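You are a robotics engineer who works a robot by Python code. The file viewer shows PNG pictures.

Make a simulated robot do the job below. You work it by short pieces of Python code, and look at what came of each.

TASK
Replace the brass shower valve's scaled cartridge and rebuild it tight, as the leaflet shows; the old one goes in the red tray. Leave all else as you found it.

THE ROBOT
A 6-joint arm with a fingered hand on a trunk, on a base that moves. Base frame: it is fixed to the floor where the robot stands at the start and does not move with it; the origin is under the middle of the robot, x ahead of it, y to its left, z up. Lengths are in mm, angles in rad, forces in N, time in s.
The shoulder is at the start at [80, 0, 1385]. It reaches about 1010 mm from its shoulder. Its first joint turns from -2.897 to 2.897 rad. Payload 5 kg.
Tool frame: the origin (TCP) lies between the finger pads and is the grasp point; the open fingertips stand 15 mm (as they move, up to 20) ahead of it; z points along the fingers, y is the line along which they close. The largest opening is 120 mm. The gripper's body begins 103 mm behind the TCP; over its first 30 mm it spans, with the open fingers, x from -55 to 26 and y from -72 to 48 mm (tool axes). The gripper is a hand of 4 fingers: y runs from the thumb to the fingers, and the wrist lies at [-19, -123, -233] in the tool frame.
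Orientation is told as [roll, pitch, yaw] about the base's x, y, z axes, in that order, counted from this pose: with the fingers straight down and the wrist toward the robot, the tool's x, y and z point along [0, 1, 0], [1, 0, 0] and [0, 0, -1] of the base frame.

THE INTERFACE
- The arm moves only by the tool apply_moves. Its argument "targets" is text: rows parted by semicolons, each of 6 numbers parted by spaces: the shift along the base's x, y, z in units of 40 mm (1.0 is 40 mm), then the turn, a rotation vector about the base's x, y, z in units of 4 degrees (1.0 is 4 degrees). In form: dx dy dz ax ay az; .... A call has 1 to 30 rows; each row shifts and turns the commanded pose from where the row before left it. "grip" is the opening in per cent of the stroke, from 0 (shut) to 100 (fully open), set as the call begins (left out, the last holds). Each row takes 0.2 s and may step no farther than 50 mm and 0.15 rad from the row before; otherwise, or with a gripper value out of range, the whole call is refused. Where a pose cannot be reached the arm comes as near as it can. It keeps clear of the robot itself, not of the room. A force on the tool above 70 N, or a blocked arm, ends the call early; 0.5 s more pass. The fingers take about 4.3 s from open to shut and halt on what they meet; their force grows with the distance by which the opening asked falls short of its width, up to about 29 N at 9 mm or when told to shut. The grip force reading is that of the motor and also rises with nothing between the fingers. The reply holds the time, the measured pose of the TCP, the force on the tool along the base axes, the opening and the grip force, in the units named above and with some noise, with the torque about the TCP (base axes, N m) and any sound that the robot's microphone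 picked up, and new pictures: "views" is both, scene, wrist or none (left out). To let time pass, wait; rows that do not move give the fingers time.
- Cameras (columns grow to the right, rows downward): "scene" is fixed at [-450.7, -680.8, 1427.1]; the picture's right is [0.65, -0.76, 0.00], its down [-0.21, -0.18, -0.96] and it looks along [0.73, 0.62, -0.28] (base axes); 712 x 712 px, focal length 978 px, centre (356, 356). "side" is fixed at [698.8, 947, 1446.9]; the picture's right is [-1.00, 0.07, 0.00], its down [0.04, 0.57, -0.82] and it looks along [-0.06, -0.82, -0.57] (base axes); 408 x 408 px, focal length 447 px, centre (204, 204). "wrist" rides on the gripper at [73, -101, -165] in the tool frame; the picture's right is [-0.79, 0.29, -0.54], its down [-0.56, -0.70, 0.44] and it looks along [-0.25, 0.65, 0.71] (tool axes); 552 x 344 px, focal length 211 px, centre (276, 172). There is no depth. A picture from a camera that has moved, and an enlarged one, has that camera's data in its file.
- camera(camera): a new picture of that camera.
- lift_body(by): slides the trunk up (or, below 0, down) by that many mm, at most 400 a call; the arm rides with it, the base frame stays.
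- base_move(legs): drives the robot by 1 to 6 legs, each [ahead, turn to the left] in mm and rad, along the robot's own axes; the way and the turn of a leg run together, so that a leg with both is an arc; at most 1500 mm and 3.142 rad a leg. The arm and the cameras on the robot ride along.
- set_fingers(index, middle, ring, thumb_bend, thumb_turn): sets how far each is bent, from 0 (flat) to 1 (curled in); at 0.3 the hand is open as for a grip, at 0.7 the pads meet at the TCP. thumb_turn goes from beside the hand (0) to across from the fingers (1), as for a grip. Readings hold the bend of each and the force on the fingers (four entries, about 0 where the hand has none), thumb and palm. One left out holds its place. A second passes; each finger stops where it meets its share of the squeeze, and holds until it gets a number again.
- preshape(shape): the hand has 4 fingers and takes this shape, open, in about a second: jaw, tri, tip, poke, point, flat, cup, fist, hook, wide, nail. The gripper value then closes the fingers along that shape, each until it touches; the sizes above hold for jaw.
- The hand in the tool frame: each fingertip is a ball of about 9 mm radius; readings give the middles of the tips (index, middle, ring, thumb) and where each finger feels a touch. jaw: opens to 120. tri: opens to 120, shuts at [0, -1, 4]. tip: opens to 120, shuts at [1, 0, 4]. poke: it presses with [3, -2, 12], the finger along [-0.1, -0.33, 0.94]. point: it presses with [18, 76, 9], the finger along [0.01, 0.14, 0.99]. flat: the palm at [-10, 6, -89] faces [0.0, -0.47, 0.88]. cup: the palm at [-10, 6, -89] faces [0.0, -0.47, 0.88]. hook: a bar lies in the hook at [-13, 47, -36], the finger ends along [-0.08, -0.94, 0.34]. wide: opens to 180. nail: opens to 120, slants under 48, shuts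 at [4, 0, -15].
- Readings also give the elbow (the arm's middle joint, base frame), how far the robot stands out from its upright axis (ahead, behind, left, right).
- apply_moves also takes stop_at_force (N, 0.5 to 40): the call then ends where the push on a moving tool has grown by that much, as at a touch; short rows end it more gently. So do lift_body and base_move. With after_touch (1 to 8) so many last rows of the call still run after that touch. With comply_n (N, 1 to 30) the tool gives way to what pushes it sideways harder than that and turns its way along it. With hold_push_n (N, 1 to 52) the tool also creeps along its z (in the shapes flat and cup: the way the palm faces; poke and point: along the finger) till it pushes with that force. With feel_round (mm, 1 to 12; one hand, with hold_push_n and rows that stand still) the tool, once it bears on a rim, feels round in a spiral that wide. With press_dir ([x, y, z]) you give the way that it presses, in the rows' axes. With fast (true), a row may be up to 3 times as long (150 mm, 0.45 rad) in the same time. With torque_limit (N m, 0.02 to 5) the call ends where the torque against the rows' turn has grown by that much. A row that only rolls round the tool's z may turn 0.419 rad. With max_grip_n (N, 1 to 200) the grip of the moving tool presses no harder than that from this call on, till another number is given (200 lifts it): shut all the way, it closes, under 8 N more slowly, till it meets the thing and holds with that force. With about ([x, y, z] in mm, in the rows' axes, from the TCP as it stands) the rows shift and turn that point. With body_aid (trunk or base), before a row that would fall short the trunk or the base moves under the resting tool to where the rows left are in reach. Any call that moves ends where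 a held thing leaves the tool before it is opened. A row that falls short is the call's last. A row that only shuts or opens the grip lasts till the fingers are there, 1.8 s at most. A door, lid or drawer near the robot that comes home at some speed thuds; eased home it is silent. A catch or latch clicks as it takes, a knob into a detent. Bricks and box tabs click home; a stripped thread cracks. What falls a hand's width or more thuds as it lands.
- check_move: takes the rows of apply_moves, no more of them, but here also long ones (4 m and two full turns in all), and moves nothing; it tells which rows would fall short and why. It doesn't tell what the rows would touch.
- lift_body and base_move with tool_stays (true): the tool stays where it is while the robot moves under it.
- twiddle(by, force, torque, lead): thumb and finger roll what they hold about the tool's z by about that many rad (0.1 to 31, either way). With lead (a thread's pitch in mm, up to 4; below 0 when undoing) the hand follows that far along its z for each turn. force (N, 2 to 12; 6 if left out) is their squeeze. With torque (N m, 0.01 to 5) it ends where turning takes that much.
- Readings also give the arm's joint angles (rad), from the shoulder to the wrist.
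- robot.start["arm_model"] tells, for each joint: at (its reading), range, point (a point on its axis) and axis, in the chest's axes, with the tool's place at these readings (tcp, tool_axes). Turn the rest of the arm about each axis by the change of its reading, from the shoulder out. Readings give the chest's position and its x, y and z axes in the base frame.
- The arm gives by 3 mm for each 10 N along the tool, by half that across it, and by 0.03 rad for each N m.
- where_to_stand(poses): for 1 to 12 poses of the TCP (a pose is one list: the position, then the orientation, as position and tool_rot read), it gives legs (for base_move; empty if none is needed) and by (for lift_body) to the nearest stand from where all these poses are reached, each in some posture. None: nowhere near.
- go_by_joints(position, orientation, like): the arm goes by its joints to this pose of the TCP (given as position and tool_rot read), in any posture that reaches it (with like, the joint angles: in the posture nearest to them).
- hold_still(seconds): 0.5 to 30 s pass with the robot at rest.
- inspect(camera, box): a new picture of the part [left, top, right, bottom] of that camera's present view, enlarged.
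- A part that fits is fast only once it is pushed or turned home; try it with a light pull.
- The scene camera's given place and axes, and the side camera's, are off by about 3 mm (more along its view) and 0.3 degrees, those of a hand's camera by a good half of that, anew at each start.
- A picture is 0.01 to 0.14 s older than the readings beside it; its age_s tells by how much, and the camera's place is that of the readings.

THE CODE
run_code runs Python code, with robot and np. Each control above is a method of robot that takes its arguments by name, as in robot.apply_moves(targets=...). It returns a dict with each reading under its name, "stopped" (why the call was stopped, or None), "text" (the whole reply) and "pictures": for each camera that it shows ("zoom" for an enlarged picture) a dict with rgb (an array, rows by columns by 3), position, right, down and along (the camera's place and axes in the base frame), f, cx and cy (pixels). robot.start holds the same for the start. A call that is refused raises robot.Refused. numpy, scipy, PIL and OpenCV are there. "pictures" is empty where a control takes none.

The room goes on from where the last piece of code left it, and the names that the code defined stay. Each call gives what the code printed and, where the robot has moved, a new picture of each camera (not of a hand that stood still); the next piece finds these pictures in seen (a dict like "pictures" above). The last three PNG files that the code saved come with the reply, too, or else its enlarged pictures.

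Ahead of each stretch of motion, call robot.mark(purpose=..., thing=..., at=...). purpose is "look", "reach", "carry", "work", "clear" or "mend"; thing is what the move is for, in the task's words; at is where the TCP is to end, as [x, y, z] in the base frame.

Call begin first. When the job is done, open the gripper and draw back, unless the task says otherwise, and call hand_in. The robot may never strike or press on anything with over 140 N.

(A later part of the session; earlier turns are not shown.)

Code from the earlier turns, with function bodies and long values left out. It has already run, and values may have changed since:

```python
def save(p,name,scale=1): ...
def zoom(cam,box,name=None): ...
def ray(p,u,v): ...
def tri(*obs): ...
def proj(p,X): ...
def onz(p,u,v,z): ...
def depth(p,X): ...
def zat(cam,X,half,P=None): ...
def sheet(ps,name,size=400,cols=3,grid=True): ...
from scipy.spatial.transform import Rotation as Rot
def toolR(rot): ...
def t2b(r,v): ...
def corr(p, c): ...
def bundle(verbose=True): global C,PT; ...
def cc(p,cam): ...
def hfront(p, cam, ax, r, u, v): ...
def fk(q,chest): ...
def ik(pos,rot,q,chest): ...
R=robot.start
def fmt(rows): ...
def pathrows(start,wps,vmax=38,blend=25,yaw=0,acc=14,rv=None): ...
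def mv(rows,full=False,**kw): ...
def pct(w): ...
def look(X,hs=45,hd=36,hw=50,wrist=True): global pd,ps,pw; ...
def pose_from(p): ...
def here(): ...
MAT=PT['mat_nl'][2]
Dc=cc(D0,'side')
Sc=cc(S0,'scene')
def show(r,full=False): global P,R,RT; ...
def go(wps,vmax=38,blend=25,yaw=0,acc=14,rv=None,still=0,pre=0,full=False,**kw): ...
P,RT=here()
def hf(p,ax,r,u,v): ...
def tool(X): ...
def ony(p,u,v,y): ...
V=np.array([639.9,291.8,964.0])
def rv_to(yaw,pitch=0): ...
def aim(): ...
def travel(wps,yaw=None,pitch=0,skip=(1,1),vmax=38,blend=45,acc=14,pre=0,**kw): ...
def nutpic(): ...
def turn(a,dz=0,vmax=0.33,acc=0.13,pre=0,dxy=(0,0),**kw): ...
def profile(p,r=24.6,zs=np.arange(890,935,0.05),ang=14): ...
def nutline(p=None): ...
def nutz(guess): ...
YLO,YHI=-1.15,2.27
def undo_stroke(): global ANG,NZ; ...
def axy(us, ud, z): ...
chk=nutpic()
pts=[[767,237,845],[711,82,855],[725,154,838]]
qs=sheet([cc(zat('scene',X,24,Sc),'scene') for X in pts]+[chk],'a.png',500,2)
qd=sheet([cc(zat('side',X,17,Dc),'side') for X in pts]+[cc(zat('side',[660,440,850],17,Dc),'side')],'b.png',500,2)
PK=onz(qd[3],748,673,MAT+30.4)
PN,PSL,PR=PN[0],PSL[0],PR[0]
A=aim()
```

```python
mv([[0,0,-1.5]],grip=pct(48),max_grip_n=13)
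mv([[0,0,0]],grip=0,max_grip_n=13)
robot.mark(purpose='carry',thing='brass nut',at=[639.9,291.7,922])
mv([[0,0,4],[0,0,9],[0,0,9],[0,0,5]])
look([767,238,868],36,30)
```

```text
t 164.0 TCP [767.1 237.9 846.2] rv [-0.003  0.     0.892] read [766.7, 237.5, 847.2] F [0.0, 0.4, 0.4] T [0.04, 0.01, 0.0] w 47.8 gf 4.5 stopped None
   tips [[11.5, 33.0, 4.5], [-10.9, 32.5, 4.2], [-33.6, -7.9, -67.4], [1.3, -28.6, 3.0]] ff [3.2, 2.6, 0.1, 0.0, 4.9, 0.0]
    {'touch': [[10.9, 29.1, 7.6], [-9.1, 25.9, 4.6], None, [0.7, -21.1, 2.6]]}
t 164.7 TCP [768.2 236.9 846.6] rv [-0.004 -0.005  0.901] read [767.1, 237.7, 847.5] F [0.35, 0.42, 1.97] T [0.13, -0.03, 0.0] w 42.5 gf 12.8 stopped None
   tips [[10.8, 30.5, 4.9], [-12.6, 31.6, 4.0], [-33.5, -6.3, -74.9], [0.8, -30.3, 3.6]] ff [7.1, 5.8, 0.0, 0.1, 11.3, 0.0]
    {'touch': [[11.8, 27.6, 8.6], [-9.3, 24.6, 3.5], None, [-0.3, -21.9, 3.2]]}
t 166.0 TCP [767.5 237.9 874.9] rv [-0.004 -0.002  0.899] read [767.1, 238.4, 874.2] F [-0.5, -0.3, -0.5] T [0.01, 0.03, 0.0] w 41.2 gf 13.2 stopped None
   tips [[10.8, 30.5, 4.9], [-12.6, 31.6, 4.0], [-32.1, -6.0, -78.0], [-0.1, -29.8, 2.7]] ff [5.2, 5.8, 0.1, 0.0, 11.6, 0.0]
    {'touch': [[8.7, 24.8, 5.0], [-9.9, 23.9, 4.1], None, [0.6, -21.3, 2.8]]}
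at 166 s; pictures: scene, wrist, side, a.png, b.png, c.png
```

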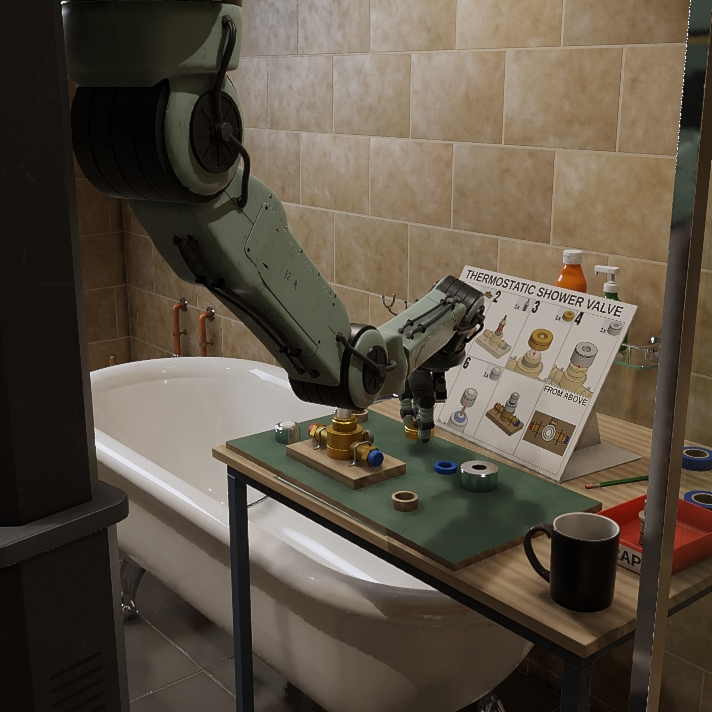

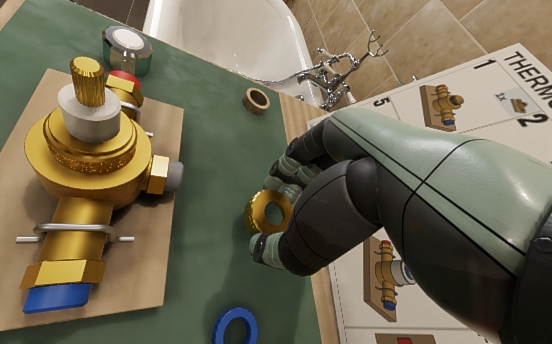

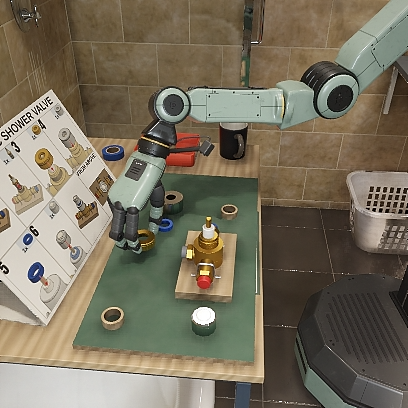

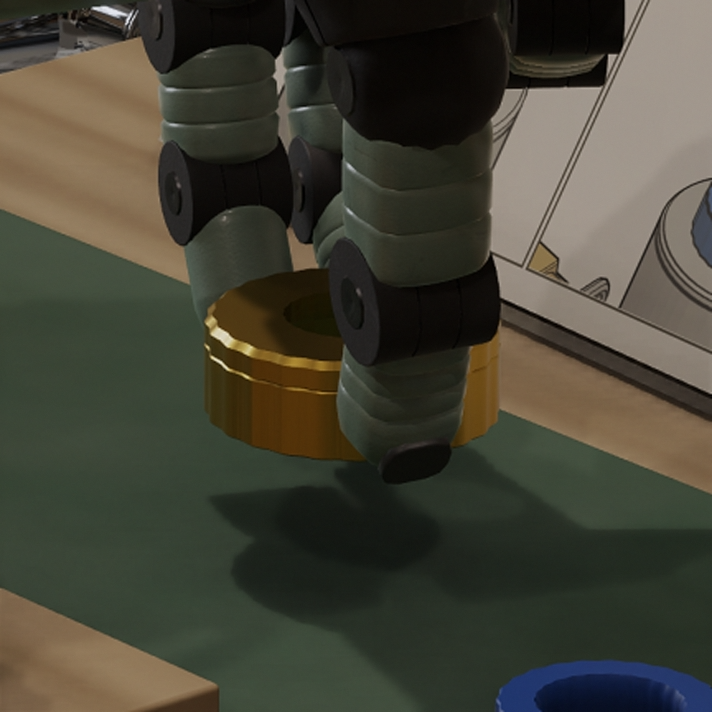

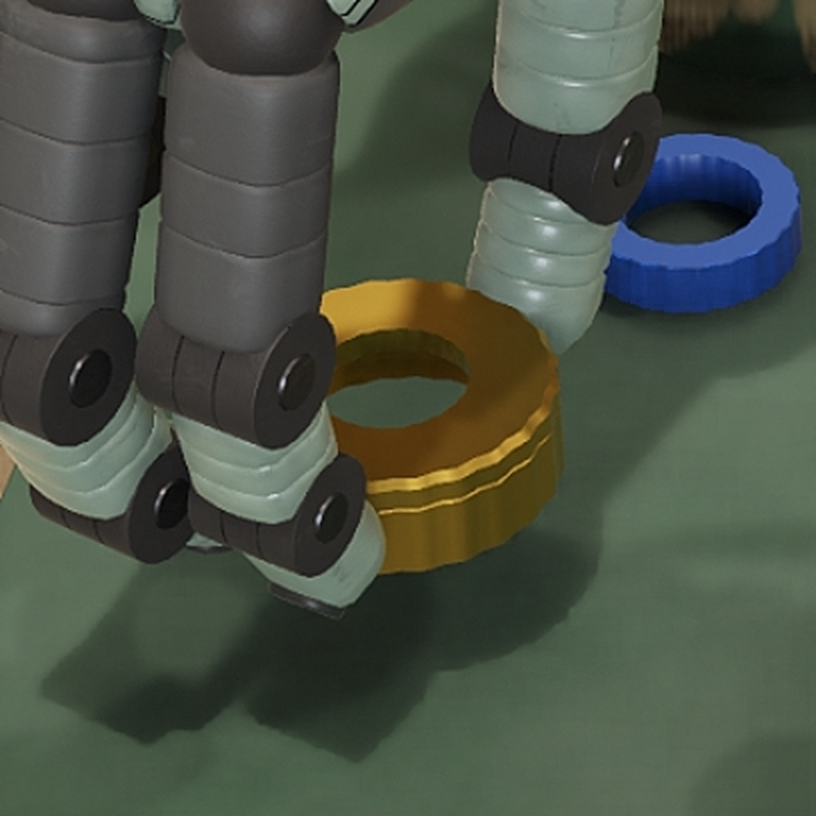

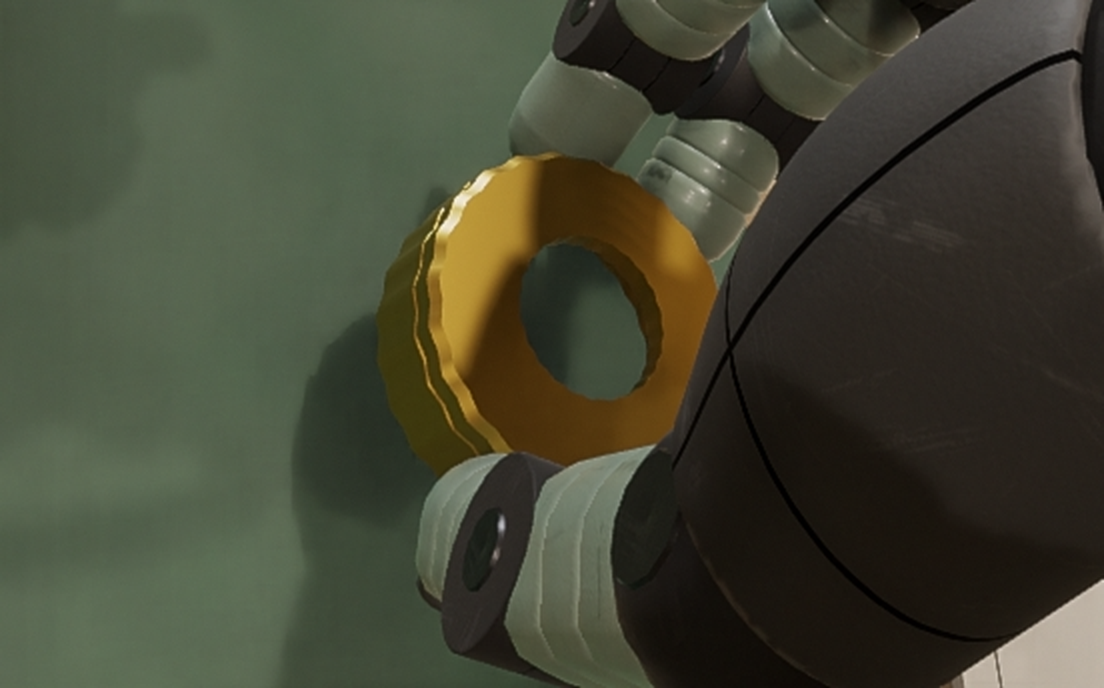

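```python
X,e=tri((ps,353,314),(pd,393,379),(pw,591,318));A=aim();print(X,e,A,tool(X))
rel=Rot.from_euler('z',YHI-0.9).apply(X-(A+P)/2)
T=np.r_[V[:2],944]-rel;print(T)
rows=pathrows(A,[[A[0],A[1],990],[T[0],T[1],990],T],blend=18,vmax=26,acc=8)
n=len(rows);w=np.ones(n);w[0]=0.3;w[1]=0.7;w[-2:]=[0.6,0.2];w/=w.sum()
rv=rv_to(YHI)
for r,k in zip(rows,w): r[3:]=rv*k
c=robot.check_move(targets=fmt(rows))['text'];print(n,c)
if c.startswith('every row'):
    show(robot.apply_moves(targets=fmt(rows)))
    look([640,292,930],30,26)
```

```text
[768.692 239.617 874.486] [0.31, 0.38, 0.66] [766.983 237.889 873.781] [0.2 2.1 0.4]
[641.318 290.04  943.863]
15 every row is in reach
fingertips at the last pose, as now bent (base frame): [[613.0, 307.0, 939.0], [631.0, 322.0, 940.0], [671.0, 307.0, 1022.0], [661.0, 267.0, 941.0]]
t 169.2 TCP [643.2 290.  943.3] rv [0.003 0.002 2.269] read [641.4, 290.4, 943.7] F [0.1, 0.4, -1.4] T [-0.01, -0.02, -0.02] w 41.1 gf 13.1 stopped None
   tips [[10.8, 30.5, 4.9], [-12.6, 31.6, 4.0], [-32.1, -6.0, -78.0], [-0.1, -29.8, 2.7]] ff [5.2, 5.9, 0.1, 0.1, 11.6, 0.0]
    {'touch': [[7.9, 24.8, 5.6], [-10.2, 23.2, 4.2], None, [-0.8, -21.8, 2.9]]}
at 169 s; pictures: scene, wrist, side, a.png, b.png, c.png
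```

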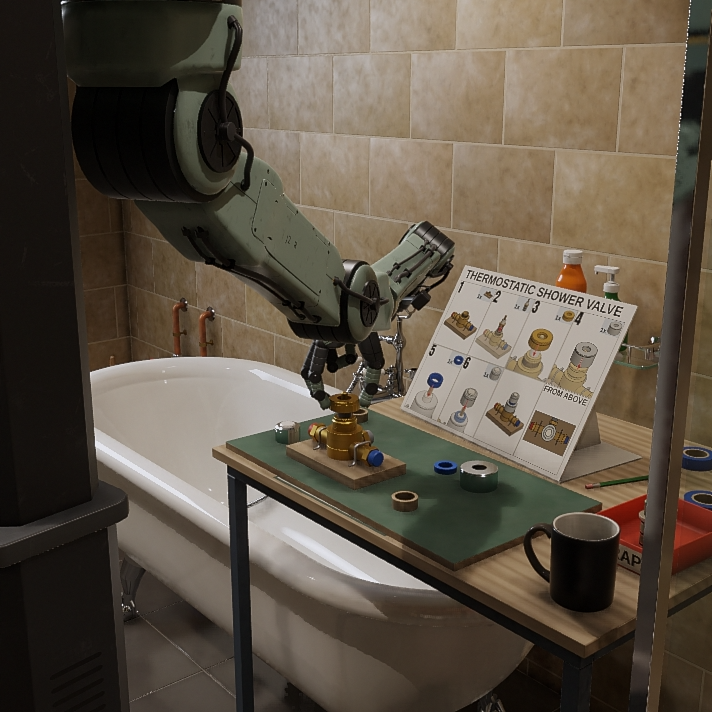

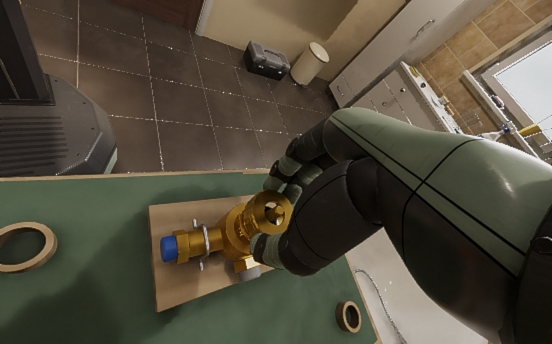

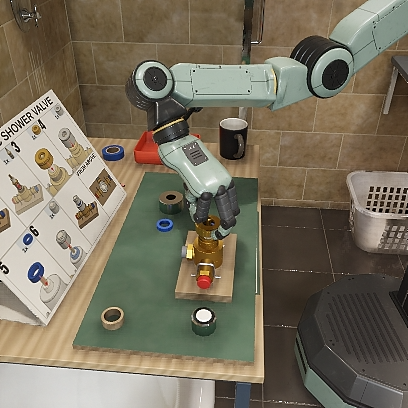

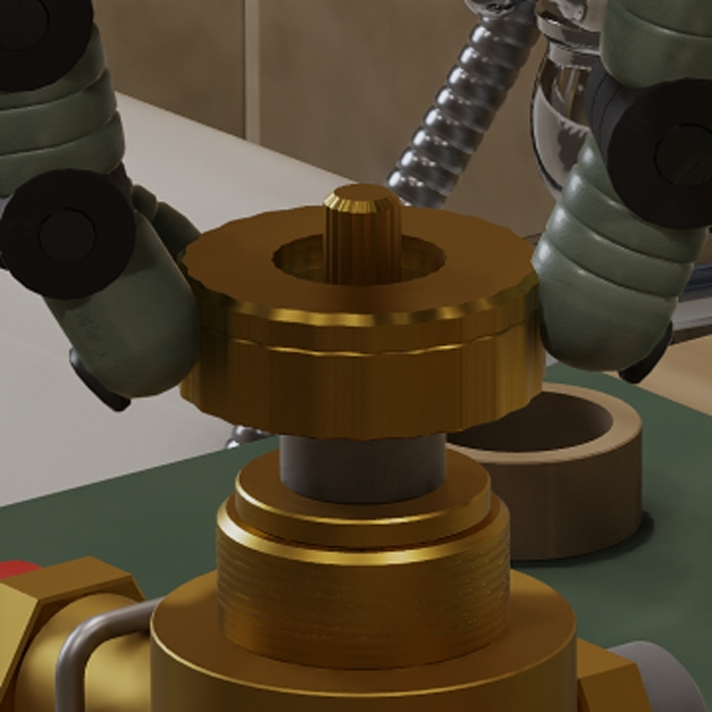

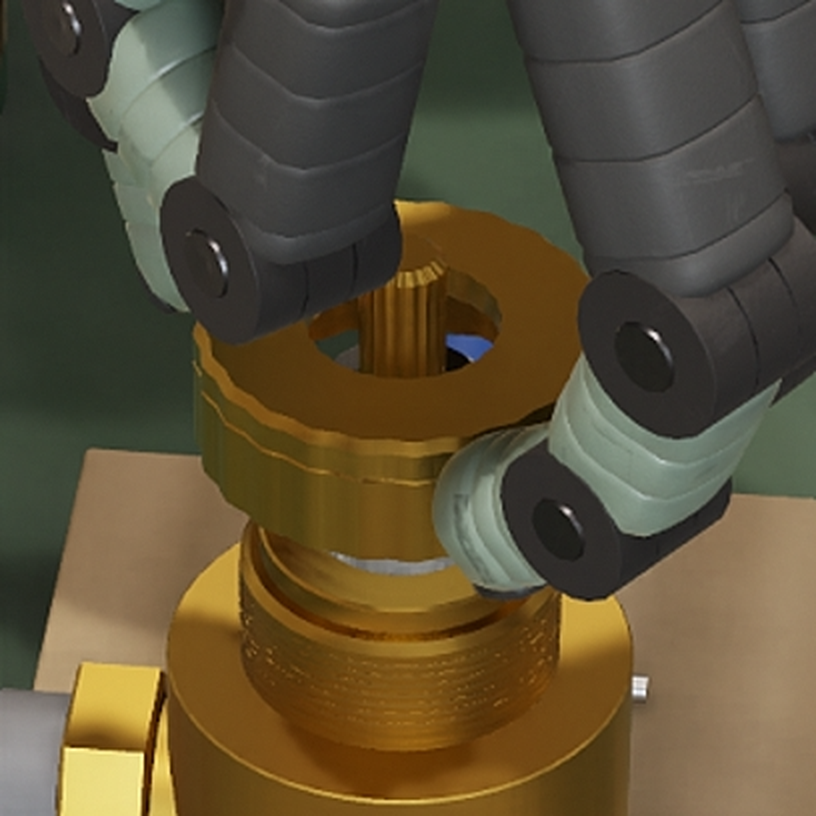

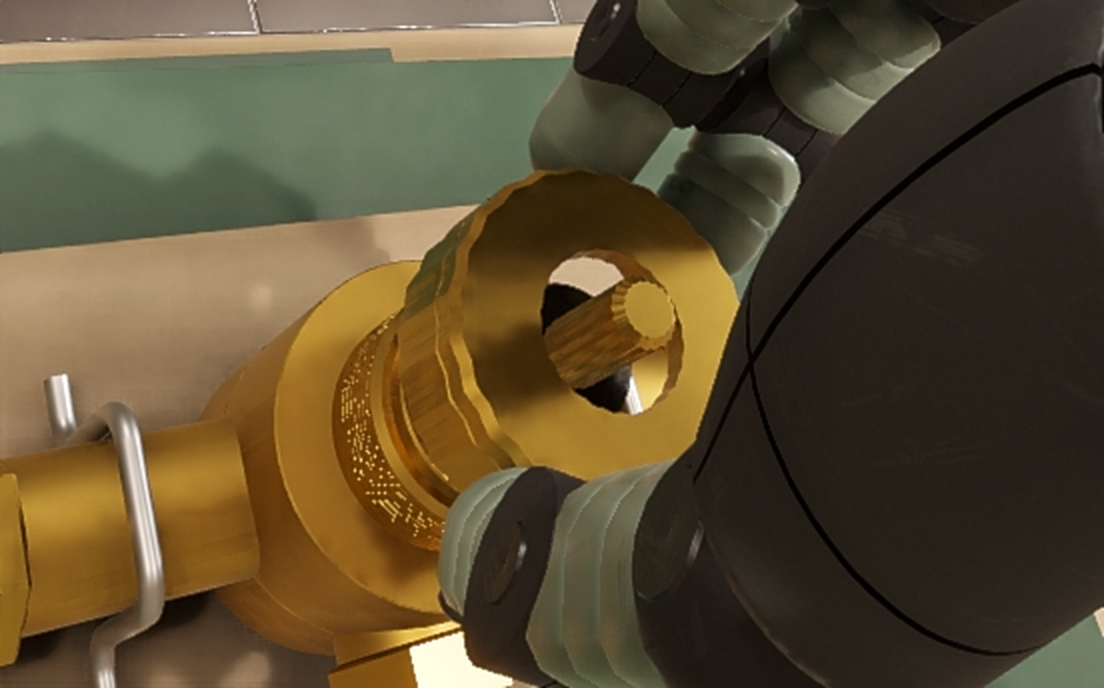

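```python
n_=axy(360.5,404,944);c_=axy(362.8,402.7,944);print(n_,c_,tri((ps,360.5,258),(pd,404,320)))
d=(c_-n_)[:2]
mv([[d[0],d[1],-2]]+[[0,0,-3]]*5+[[0,0,-1.5]]*6,stop_at_force=4)
print(nutline(),aim())
look([640,292,915],30,26)
```

```text
[640.033 291.718 944.   ] [640.163 291.426 944.   ] (array([640.063, 291.847, 943.876]), [0.07, 0.07])
t 172.1 TCP [643.  289.  921.6] rv [0.003 0.002 2.266] read [640.7, 290.1, 922.2] F [-0.1, -0.5, 1.7] T [0.02, -0.01, -0.02] w 41.1 gf 12.9 stopped stopped in row 12: the force on the tool changed by as much as was asked; the commanded pose now lies on the row's line, as far along as the tool got
   tips [[10.8, 30.5, 4.9], [-12.6, 31.6, 4.0], [-32.1, -6.0, -78.0], [-0.1, -29.8, 2.7]] ff [5.2, 6.0, 0.0, 0.1, 11.8, 0.0]
    {'touch': [[8.0, 25.4, 4.8], [-9.4, 24.4, 3.7], None, [-0.9, -22.1, 2.8]]}
[(np.float64(891.5), 90), (np.float64(892.3), 5), (np.float64(901.05), 7), (np.float64(902.95), 6), (np.float64(904.4), 7), (np.float64(905.6), 4), (np.float64(917.8), 72), (np.float64(922.0), 52)] [641.516 289.926 921.797]
at 172 s; pictures: scene, wrist, side, a.png, b.png, c.png
```

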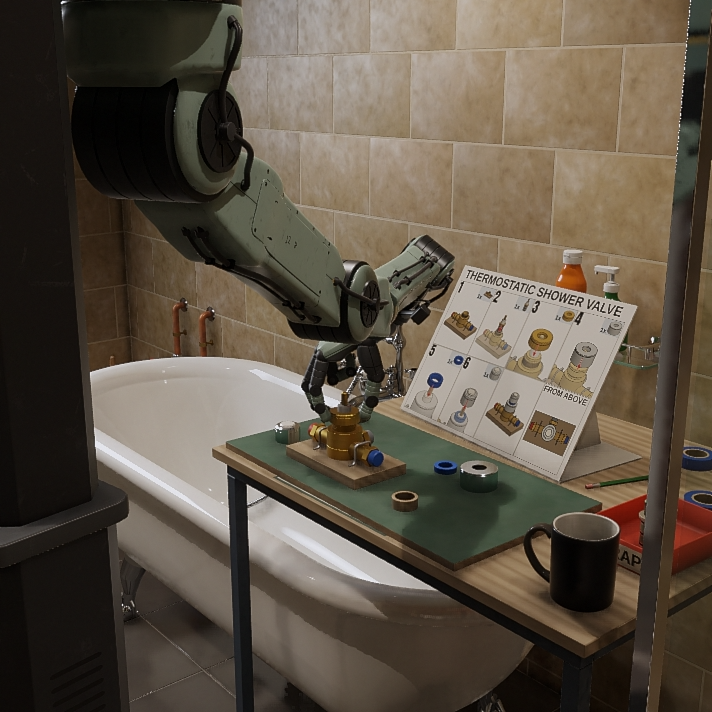

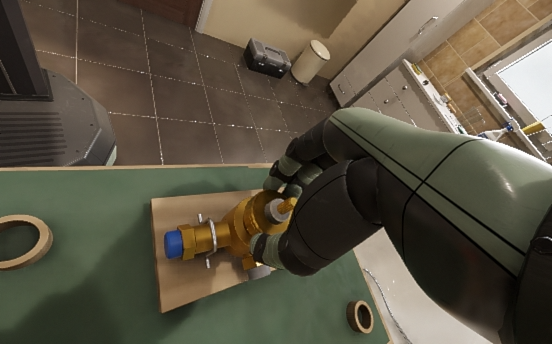

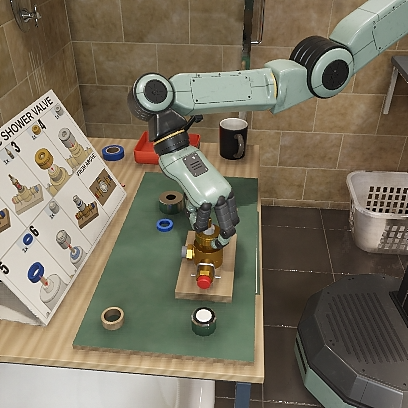

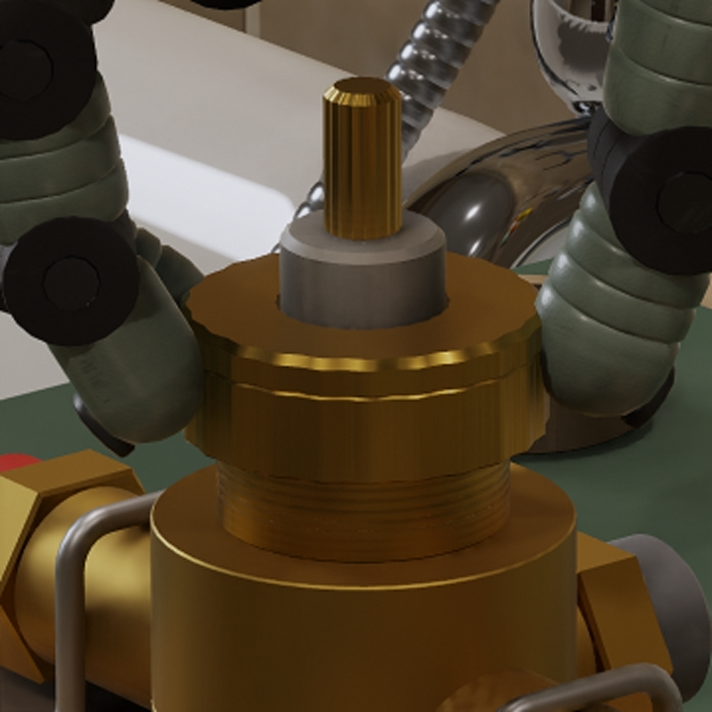

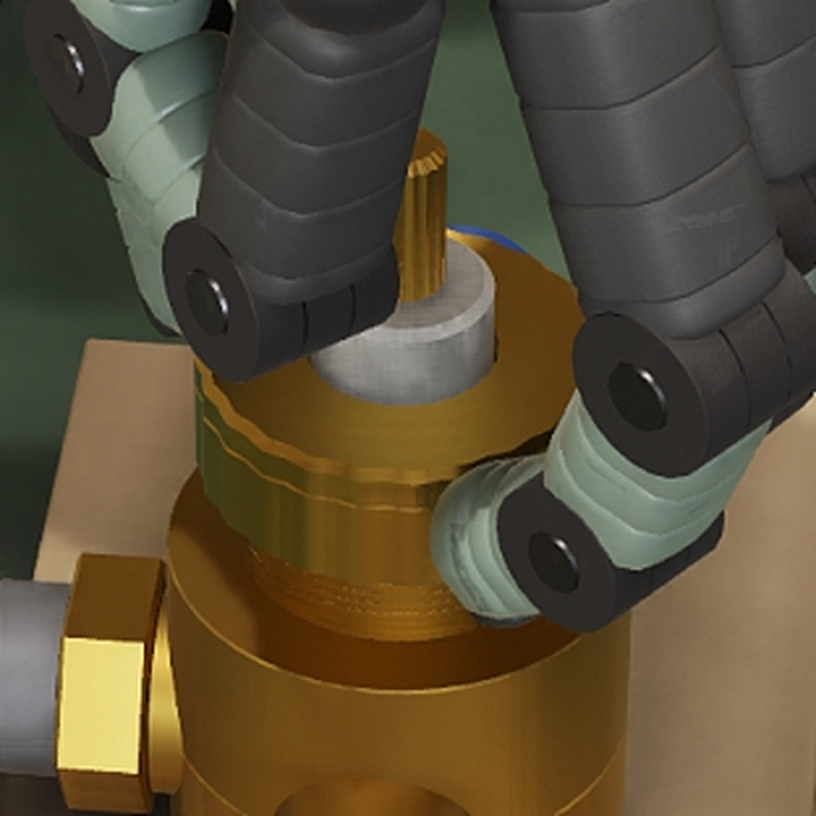

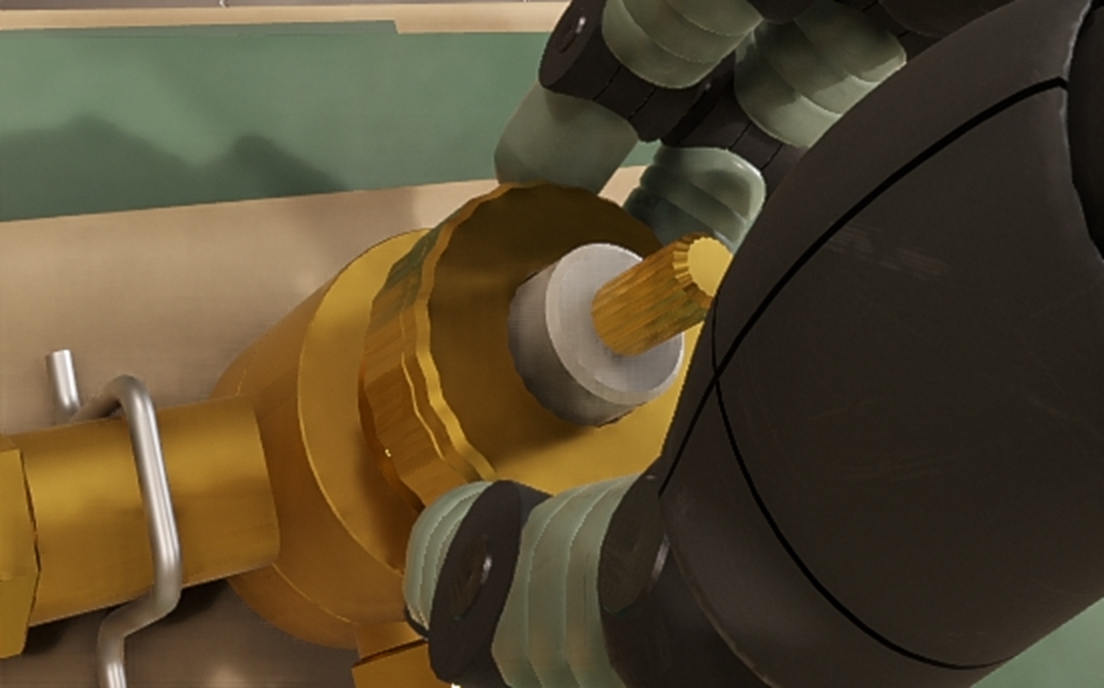

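```python
robot.mark(purpose='work',thing='brass nut',at=[639.9,291.7,914.5])
A=aim()
turn(YLO-YHI,dz=-2.2,vmax=0.3,acc=0.1,torque_limit=0.25,about=[float(V[0]-A[0]),float(V[1]-A[1]),0.0])
print(nutline(),aim())
look([640,292,915],30,26,wrist=False)
```

```text
t 175.4 TCP [639.7 294.3 921. ] rv [ 0.007 -0.007 -1.149] read [639.0, 293.4, 920.3] F [1.2, -0.5, 4.0] T [-0.03, -0.01, 0.02] w 41.5 gf 13.4 stopped None
   tips [[10.8, 30.5, 4.9], [-12.6, 31.6, 4.0], [-32.6, -4.8, -78.7], [1.1, -29.7, 4.1]] ff [6.1, 6.5, 0.1, 0.0, 11.8, 0.0]
    {'touch': [[7.9, 24.6, 4.9], [-10.2, 24.4, 3.8], None, [-0.1, -21.7, 3.2]]}
[(np.float64(891.5), 94), (np.float64(892.3), 5), (np.float64(901.45), 6), (np.float64(902.9), 7), (np.float64(904.45), 8), (np.float64(916.95), 103), (np.float64(921.2), 100), (np.float64(926.4), 8), (np.float64(930.0), 8)] [638.973 294.355 919.356]
at 175 s; pictures: scene, wrist, side, a.png, b.png
```

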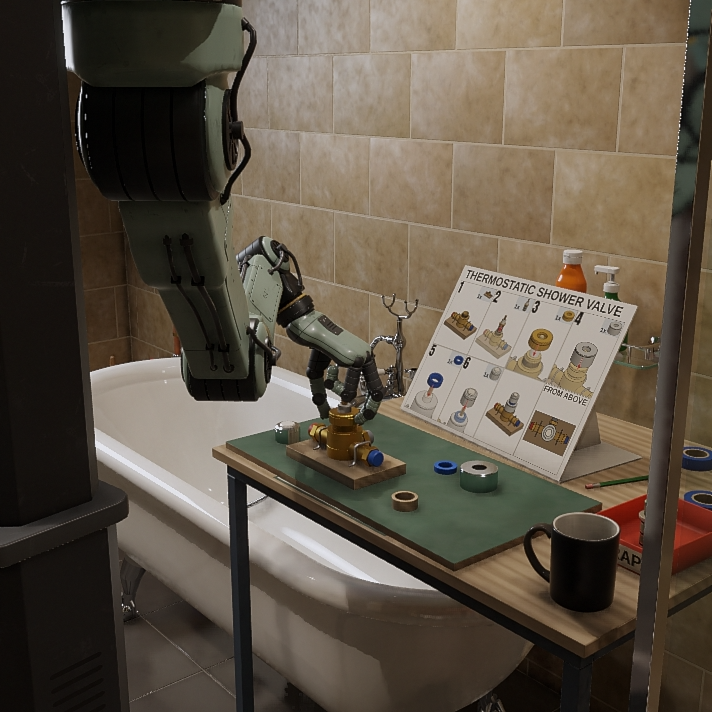

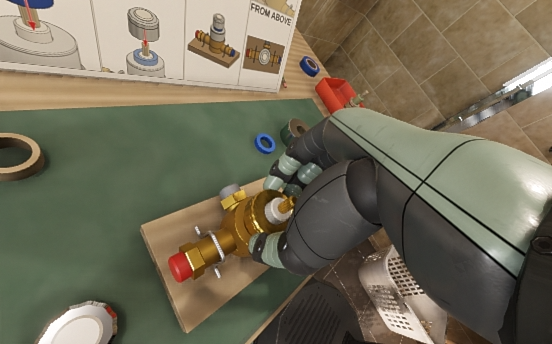

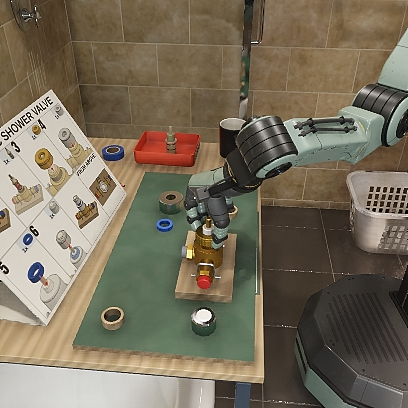

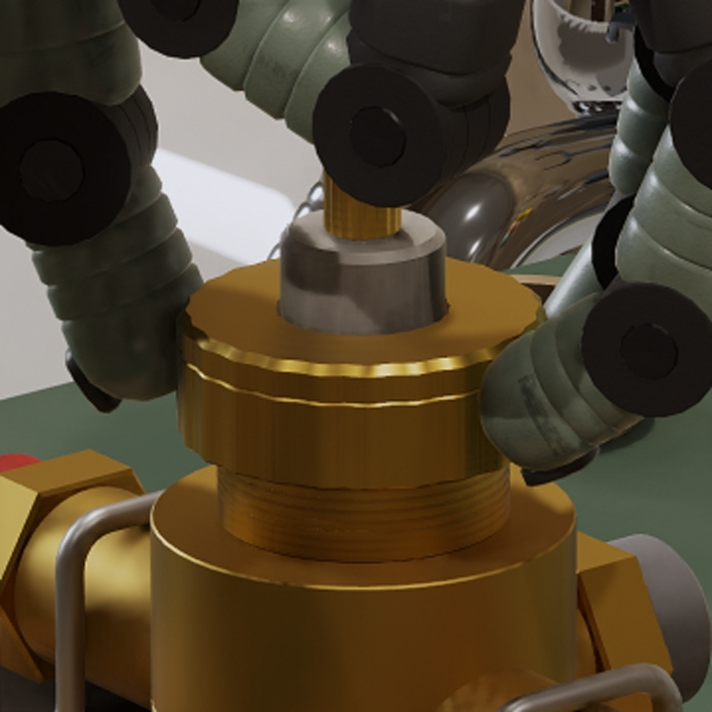

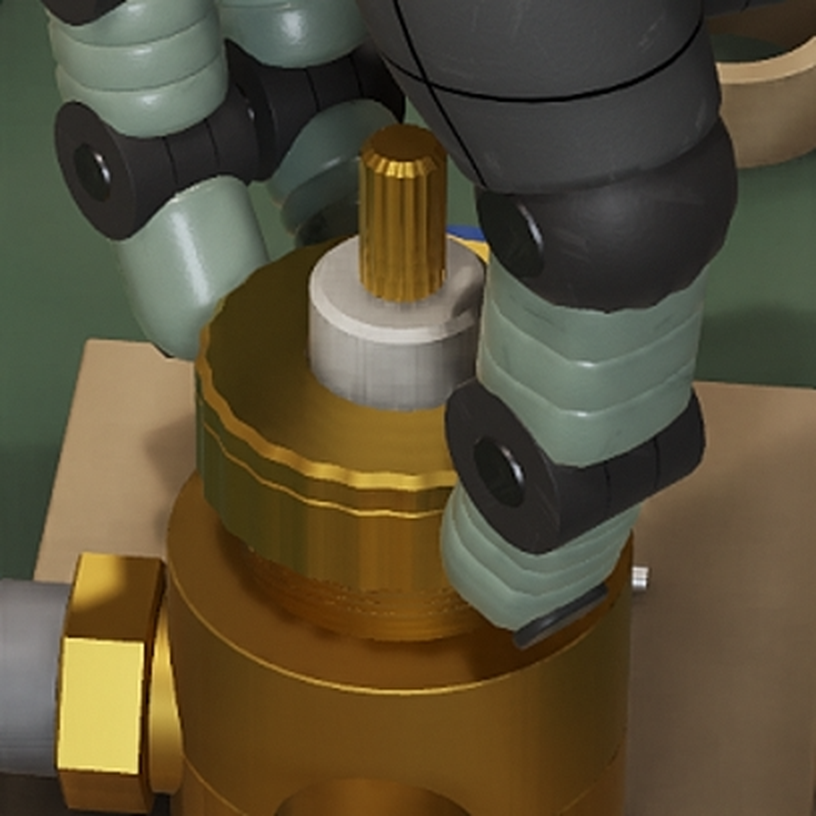

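```python
NZ=916.95
def rewind(yaw,grip_n):
    A=aim()
    turn(yaw-R['tool_rot'][2],dz=NZ+2.0-A[2],dxy=(V[0]-A[0],V[1]-A[1]),vmax=0.4,acc=0.17,pre=1,grip=pct(53))
    mv([[0,0,0]],grip=0,max_grip_n=grip_n)
def do_stroke():
    global NZ
    rewind(YHI,14)
    turn(YLO-YHI,dz=-1.3,vmax=0.36,acc=0.15,torque_limit=0.25)
    z=nutz(NZ);print('== nut line',z,'sank',NZ-z)
    ok=abs(NZ-z-0.82)<0.2 and R['stopped'] is None and 'heard' not in R
    NZ=z;return ok
for i in range(4):
    if not do_stroke(): break
```

```text
t 180.3 TCP [641.  291.5 919.8] rv [ 0.001 -0.004  2.269] read [640.4, 291.6, 919.9] F [0.3, 0.0, -0.9] T [0.0, -0.04, -0.01] w 53.4 gf 0.1 stopped None
   tips [[11.1, 35.9, 5.0], [-11.3, 35.5, 3.5], [-32.8, -7.8, -64.9], [0.9, -37.2, 3.2]] ff [0.1, 0.0, 0.0, 0.1, 0.1, 0.0]
t 182.0 TCP [641.8 291.5 918.2] rv [ 0.002 -0.003  2.264] read [641.0, 292.6, 918.7] F [0.27, -0.62, 0.22] T [0.0, 0.03, 0.02] w 42.2 gf 14.1 stopped None
   tips [[11.5, 29.3, 3.6], [-12.5, 29.0, 4.3], [-32.6, -7.1, -73.9], [0.9, -32.0, 3.0]] ff [5.7, 5.7, 0.0, 0.0, 13.0, 0.1]
    {'touch': [[8.9, 23.1, 3.9], [-9.0, 22.0, 3.7], None, [-0.8, -23.8, 3.3]]}
t 185.1 TCP [639.9 292.5 918.2] rv [ 0.003 -0.001 -1.157] read [640.8, 290.1, 918.6] F [0.9, 0.0, 0.1] T [-0.05, 0.01, 0.07] w 40.3 gf 14.2 stopped None
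   tips [[12.1, 29.2, 4.2], [-10.8, 28.9, 3.3], [-33.1, -4.6, -77.6], [0.2, -31.2, 4.5]] ff [6.5, 6.5, 0.0, 0.1, 12.8, 0.1]
    {'touch': [[9.0, 23.1, 2.8], [-9.0, 23.2, 3.8], None, [-1.2, -24.3, 2.8]]}
== nut line 916.15 sank 0.8000000000000682
t 189.3 TCP [640.5 289.5 917.3] rv [-0.    -0.004  2.276] read [639.0, 291.5, 917.5] F [-0.3, 0.0, 0.1] T [0.01, 0.01, -0.02] w 53.3 gf 0.1 stopped None
   tips [[11.3, 34.8, 5.1], [-10.9, 36.3, 5.7], [-33.0, -8.2, -65.7], [0.0, -36.8, 4.3]] ff [0.0, 0.1, 0.0, 0.0, 0.0, 0.0]
t 190.8 TCP [640.9 289.2 917. ] rv [ 0.001 -0.003  2.273] read [639.5, 291.2, 917.2] F [0.01, -0.2, 0.09] T [0.02, 0.01, 0.0] w 39.8 gf 14.1 stopped None
   tips [[11.0, 27.6, 5.2], [-10.5, 29.2, 5.0], [-32.9, -7.6, -71.8], [0.2, -32.5, 3.1]] ff [5.4, 7.4, 0.0, 0.1, 12.4, 0.1]
    {'touch': [[8.2, 22.3, 5.2], [-8.7, 22.5, 4.9], None, [0.5, -25.2, 3.4]]}
t 193.9 TCP [638.1 291.4 915.6] rv [-0.002 -0.001 -1.148] read [640.8, 291.6, 916.5] F [2.9, 1.4, 0.1] T [-0.02, -0.02, 0.03] w 42.3 gf 14.3 stopped None
   tips [[12.7, 27.8, 3.8], [-11.7, 28.1, 4.2], [-33.0, -4.9, -78.2], [1.5, -32.2, 3.7]] ff [6.3, 6.5, 0.0, 0.0, 12.8, 0.0]
    {'touch': [[8.6, 21.6, 4.6], [-9.6, 22.2, 3.6], None, [1.3, -26.0, 3.6]]}
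== nut line 915.35 sank 0.7999999999999545
t 198.0 TCP [641.2 290.9 916.1] rv [0.007 0.002 2.274] read [640.0, 291.6, 915.8] F [0.1, 0.6, 0.3] T [-0.01, 0.03, 0.0] w 53.4 gf 0.0 stopped None
   tips [[11.3, 35.5, 4.3], [-11.0, 35.0, 5.3], [-32.7, -7.7, -65.0], [-0.1, -37.2, 2.9]] ff [0.1, 0.0, 0.0, 0.1, 0.0, 0.1]
t 199.5 TCP [640.9 291.5 917. ] rv [0.005 0.004 2.269] read [640.0, 291.9, 915.6] F [0.16, -0.12, -0.1] T [-0.05, 0.0, -0.06] w 40.1 gf 13.8 stopped None
   tips [[10.3, 28.6, 5.1], [-11.2, 28.2, 5.1], [-33.1, -8.6, -72.6], [1.6, -32.3, 2.5]] ff [6.0, 6.8, 0.0, 0.1, 12.1, 0.0]
    {'touch': [[8.8, 21.7, 5.5], [-9.2, 21.6, 5.2], None, [0.6, -24.8, 2.4]]}
t 202.7 TCP [640.6 291.3 915.6] rv [ 0.003 -0.008 -1.15 ] read [640.6, 291.0, 916.4] F [0.9, -1.6, -0.7] T [0.01, 0.01, 0.05] w 40.9 gf 14.1 stopped None
   tips [[11.4, 28.7, 4.6], [-11.9, 28.6, 5.5], [-31.9, -4.9, -78.3], [1.6, -32.3, 2.5]] ff [6.9, 7.5, 0.0, 0.0, 12.7, 0.1]
    {'touch': [[9.2, 22.4, 4.3], [-8.6, 22.6, 4.9], None, [-0.7, -23.5, 2.7]]}
== nut line 914.55 sank 0.8000000000000682
t 206.9 TCP [640.6 292.3 917.7] rv [0.002 0.002 2.277] read [639.7, 292.6, 917.9] F [0.8, 0.9, -0.1] T [-0.01, -0.01, 0.01] w 52.9 gf 0.1 stopped None
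   tips [[11.3, 35.1, 4.8], [-12.2, 36.3, 5.1], [-32.3, -7.8, -65.6], [-0.5, -36.9, 2.8]] ff [0.1, 0.0, 0.1, 0.0, 0.0, 0.0]
t 208.4 TCP [641.2 292.1 916.4] rv [0.003 0.003 2.273] read [639.9, 292.7, 917.5] F [-0.03, 0.38, -0.05] T [-0.01, 0.03, -0.02] w 41.4 gf 13.6 stopped None
   tips [[11.4, 28.0, 4.1], [-12.1, 27.2, 4.4], [-32.6, -7.1, -72.3], [-0.4, -33.4, 2.8]] ff [5.8, 7.1, 0.1, 0.0, 12.0, 0.1]
    {'touch': [[8.5, 22.1, 4.3], [-9.0, 22.0, 4.0], None, [0.2, -25.2, 3.3]]}
t 211.7 TCP [641.4 291.7 915.2] rv [ 0.007 -0.006 -1.149] read [640.5, 290.1, 915.6] F [0.8, -2.0, 0.1] T [-0.05, -0.01, 0.09] w 39.7 gf 14.2 stopped None
   tips [[11.5, 27.0, 5.1], [-10.3, 27.5, 4.4], [-32.4, -4.6, -78.5], [1.1, -32.0, 2.8]] ff [6.6, 8.4, 0.0, 0.0, 12.1, 0.0]
    {'touch': [[9.4, 22.3, 5.3], [-9.4, 21.8, 5.1], None, [-0.8, -24.8, 3.9]]}
== nut line 913.7 sank 0.849999999999909
at 212 s; pictures: scene, wrist, side, 582_zoom.png, 594_zoom.png, 606_zoom.png
```

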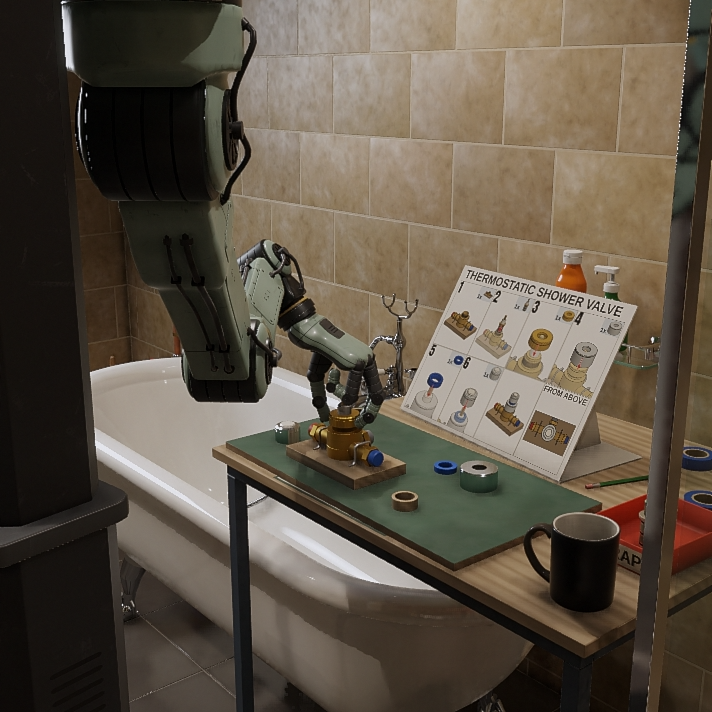

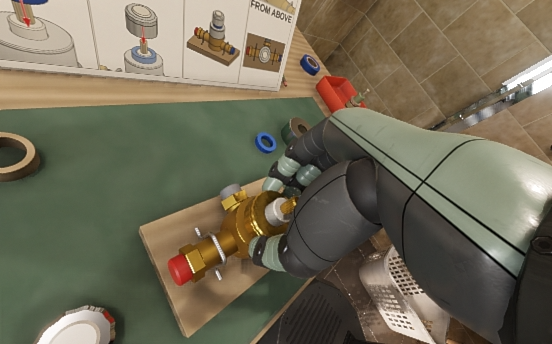

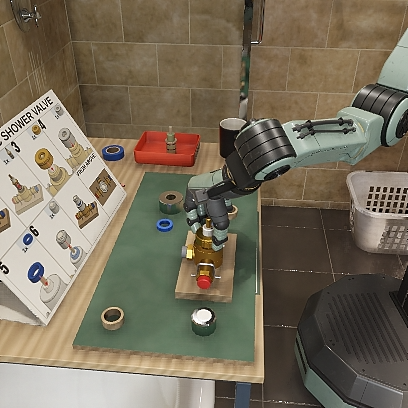

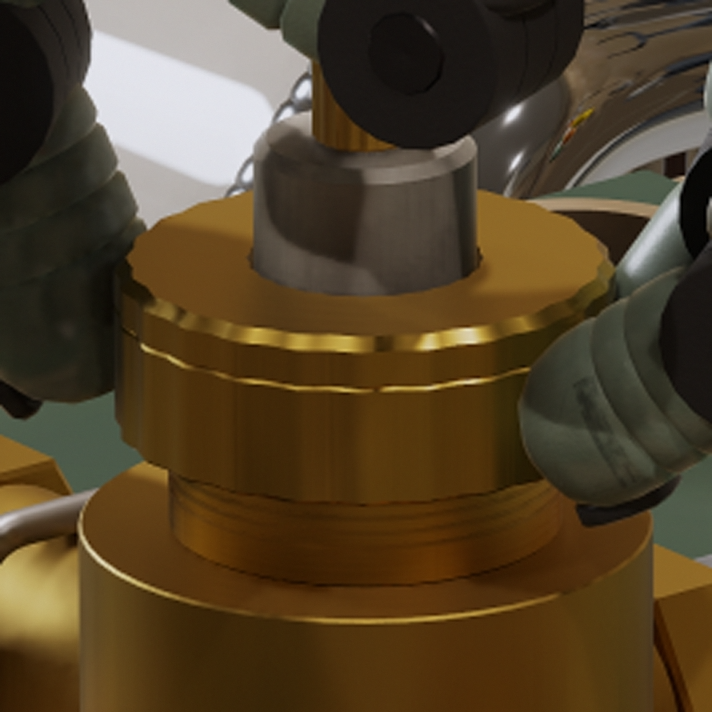

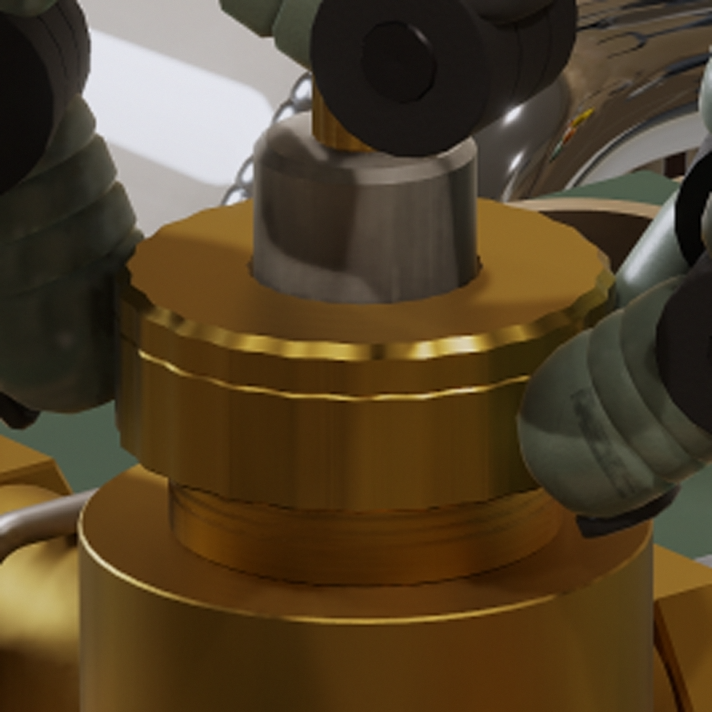

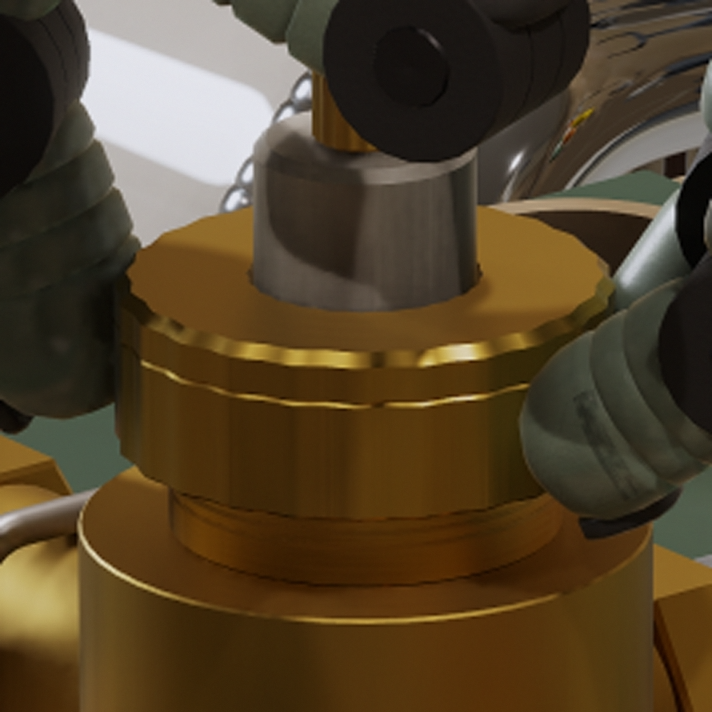

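```python
A=aim()
turn(1.9-R['tool_rot'][2],dz=NZ+1.4-A[2],dxy=(V[0]+0.1-A[0],V[1]-A[1]),vmax=0.4,acc=0.17,pre=1,grip=pct(53))
mv([[0,0,0]],grip=0,max_grip_n=200)
turn(-1.3,dz=-0.35,vmax=0.3,acc=0.12,torque_limit=0.25)
mv([[0,0,-0.01,0,0,-0.045]]*12,torque_limit=0.25)
print(nutline())
```

```text
t 215.6 TCP [640.7 291.2 915.8] rv [0.002 0.002 1.901] read [640.2, 292.6, 917.0] F [0.8, 0.9, 0.4] T [0.0, -0.01, -0.01] w 53.6 gf 0.0 stopped None
   tips [[12.3, 35.0, 5.4], [-10.9, 36.4, 3.6], [-32.8, -7.5, -65.8], [0.1, -37.3, 4.1]] ff [0.0, 0.0, 0.1, 0.0, 0.1, 0.0]
t 217.1 TCP [642.4 291.1 914.3] rv [0.    0.001 1.901] read [641.4, 291.6, 914.5] F [0.1, -0.09, 0.01] T [-0.04, 0.01, 0.02] w 37.9 gf 20.8 stopped None
   tips [[11.8, 28.3, 5.0], [-13.2, 27.8, 4.0], [-33.2, -8.5, -70.6], [0.2, -32.8, 3.5]] ff [13.5, 12.1, 0.0, 0.0, 26.5, 0.1]
    {'touch': [[8.6, 20.7, 4.8], [-10.1, 22.0, 4.6], None, [-0.4, -25.1, 2.9]]}
t 219.0 TCP [639.7 290.8 915. ] rv [ 0.006 -0.004  0.608] read [641.6, 291.3, 914.4] F [-0.3, -0.4, 0.3] T [-0.05, -0.02, 0.06] w 36.1 gf 20.5 stopped None
   tips [[11.8, 27.1, 5.1], [-11.5, 27.9, 5.0], [-33.1, -4.4, -77.9], [-1.7, -31.7, 4.2]] ff [12.0, 10.8, 0.0, 0.0, 22.9, 0.1]
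    {'touch': [[9.9, 21.3, 5.2], [-9.1, 22.2, 4.8], None, [-0.7, -24.9, 4.7]]}
t 222.4 TCP [641.7 291.  914.9] rv [ 0.001 -0.004  0.208] read [641.7, 291.3, 914.2] F [0.7, -1.6, -0.6] T [-0.02, -0.03, 0.27] w 35.5 gf 28.8 stopped stopped in row 10: the torque grew by the amount asked; the commanded pose is now the measured one
   tips [[11.4, 26.6, 6.0], [-11.6, 28.4, 4.4], [-33.1, -4.4, -77.9], [-1.3, -31.6, 3.3]] ff [16.0, 13.4, 0.0, 0.0, 28.4, 0.0]
    {'touch': [[10.6, 20.9, 5.3], [-9.1, 21.4, 5.2], None, [-1.9, -24.3, 3.2]]}
[(np.float64(891.5), 88), (np.float64(892.3), 5), (np.float64(901.2), 9), (np.float64(913.3), 67), (np.float64(917.55), 88)]
at 222 s; pictures: scene, wrist, side, 621_zoom.png
```

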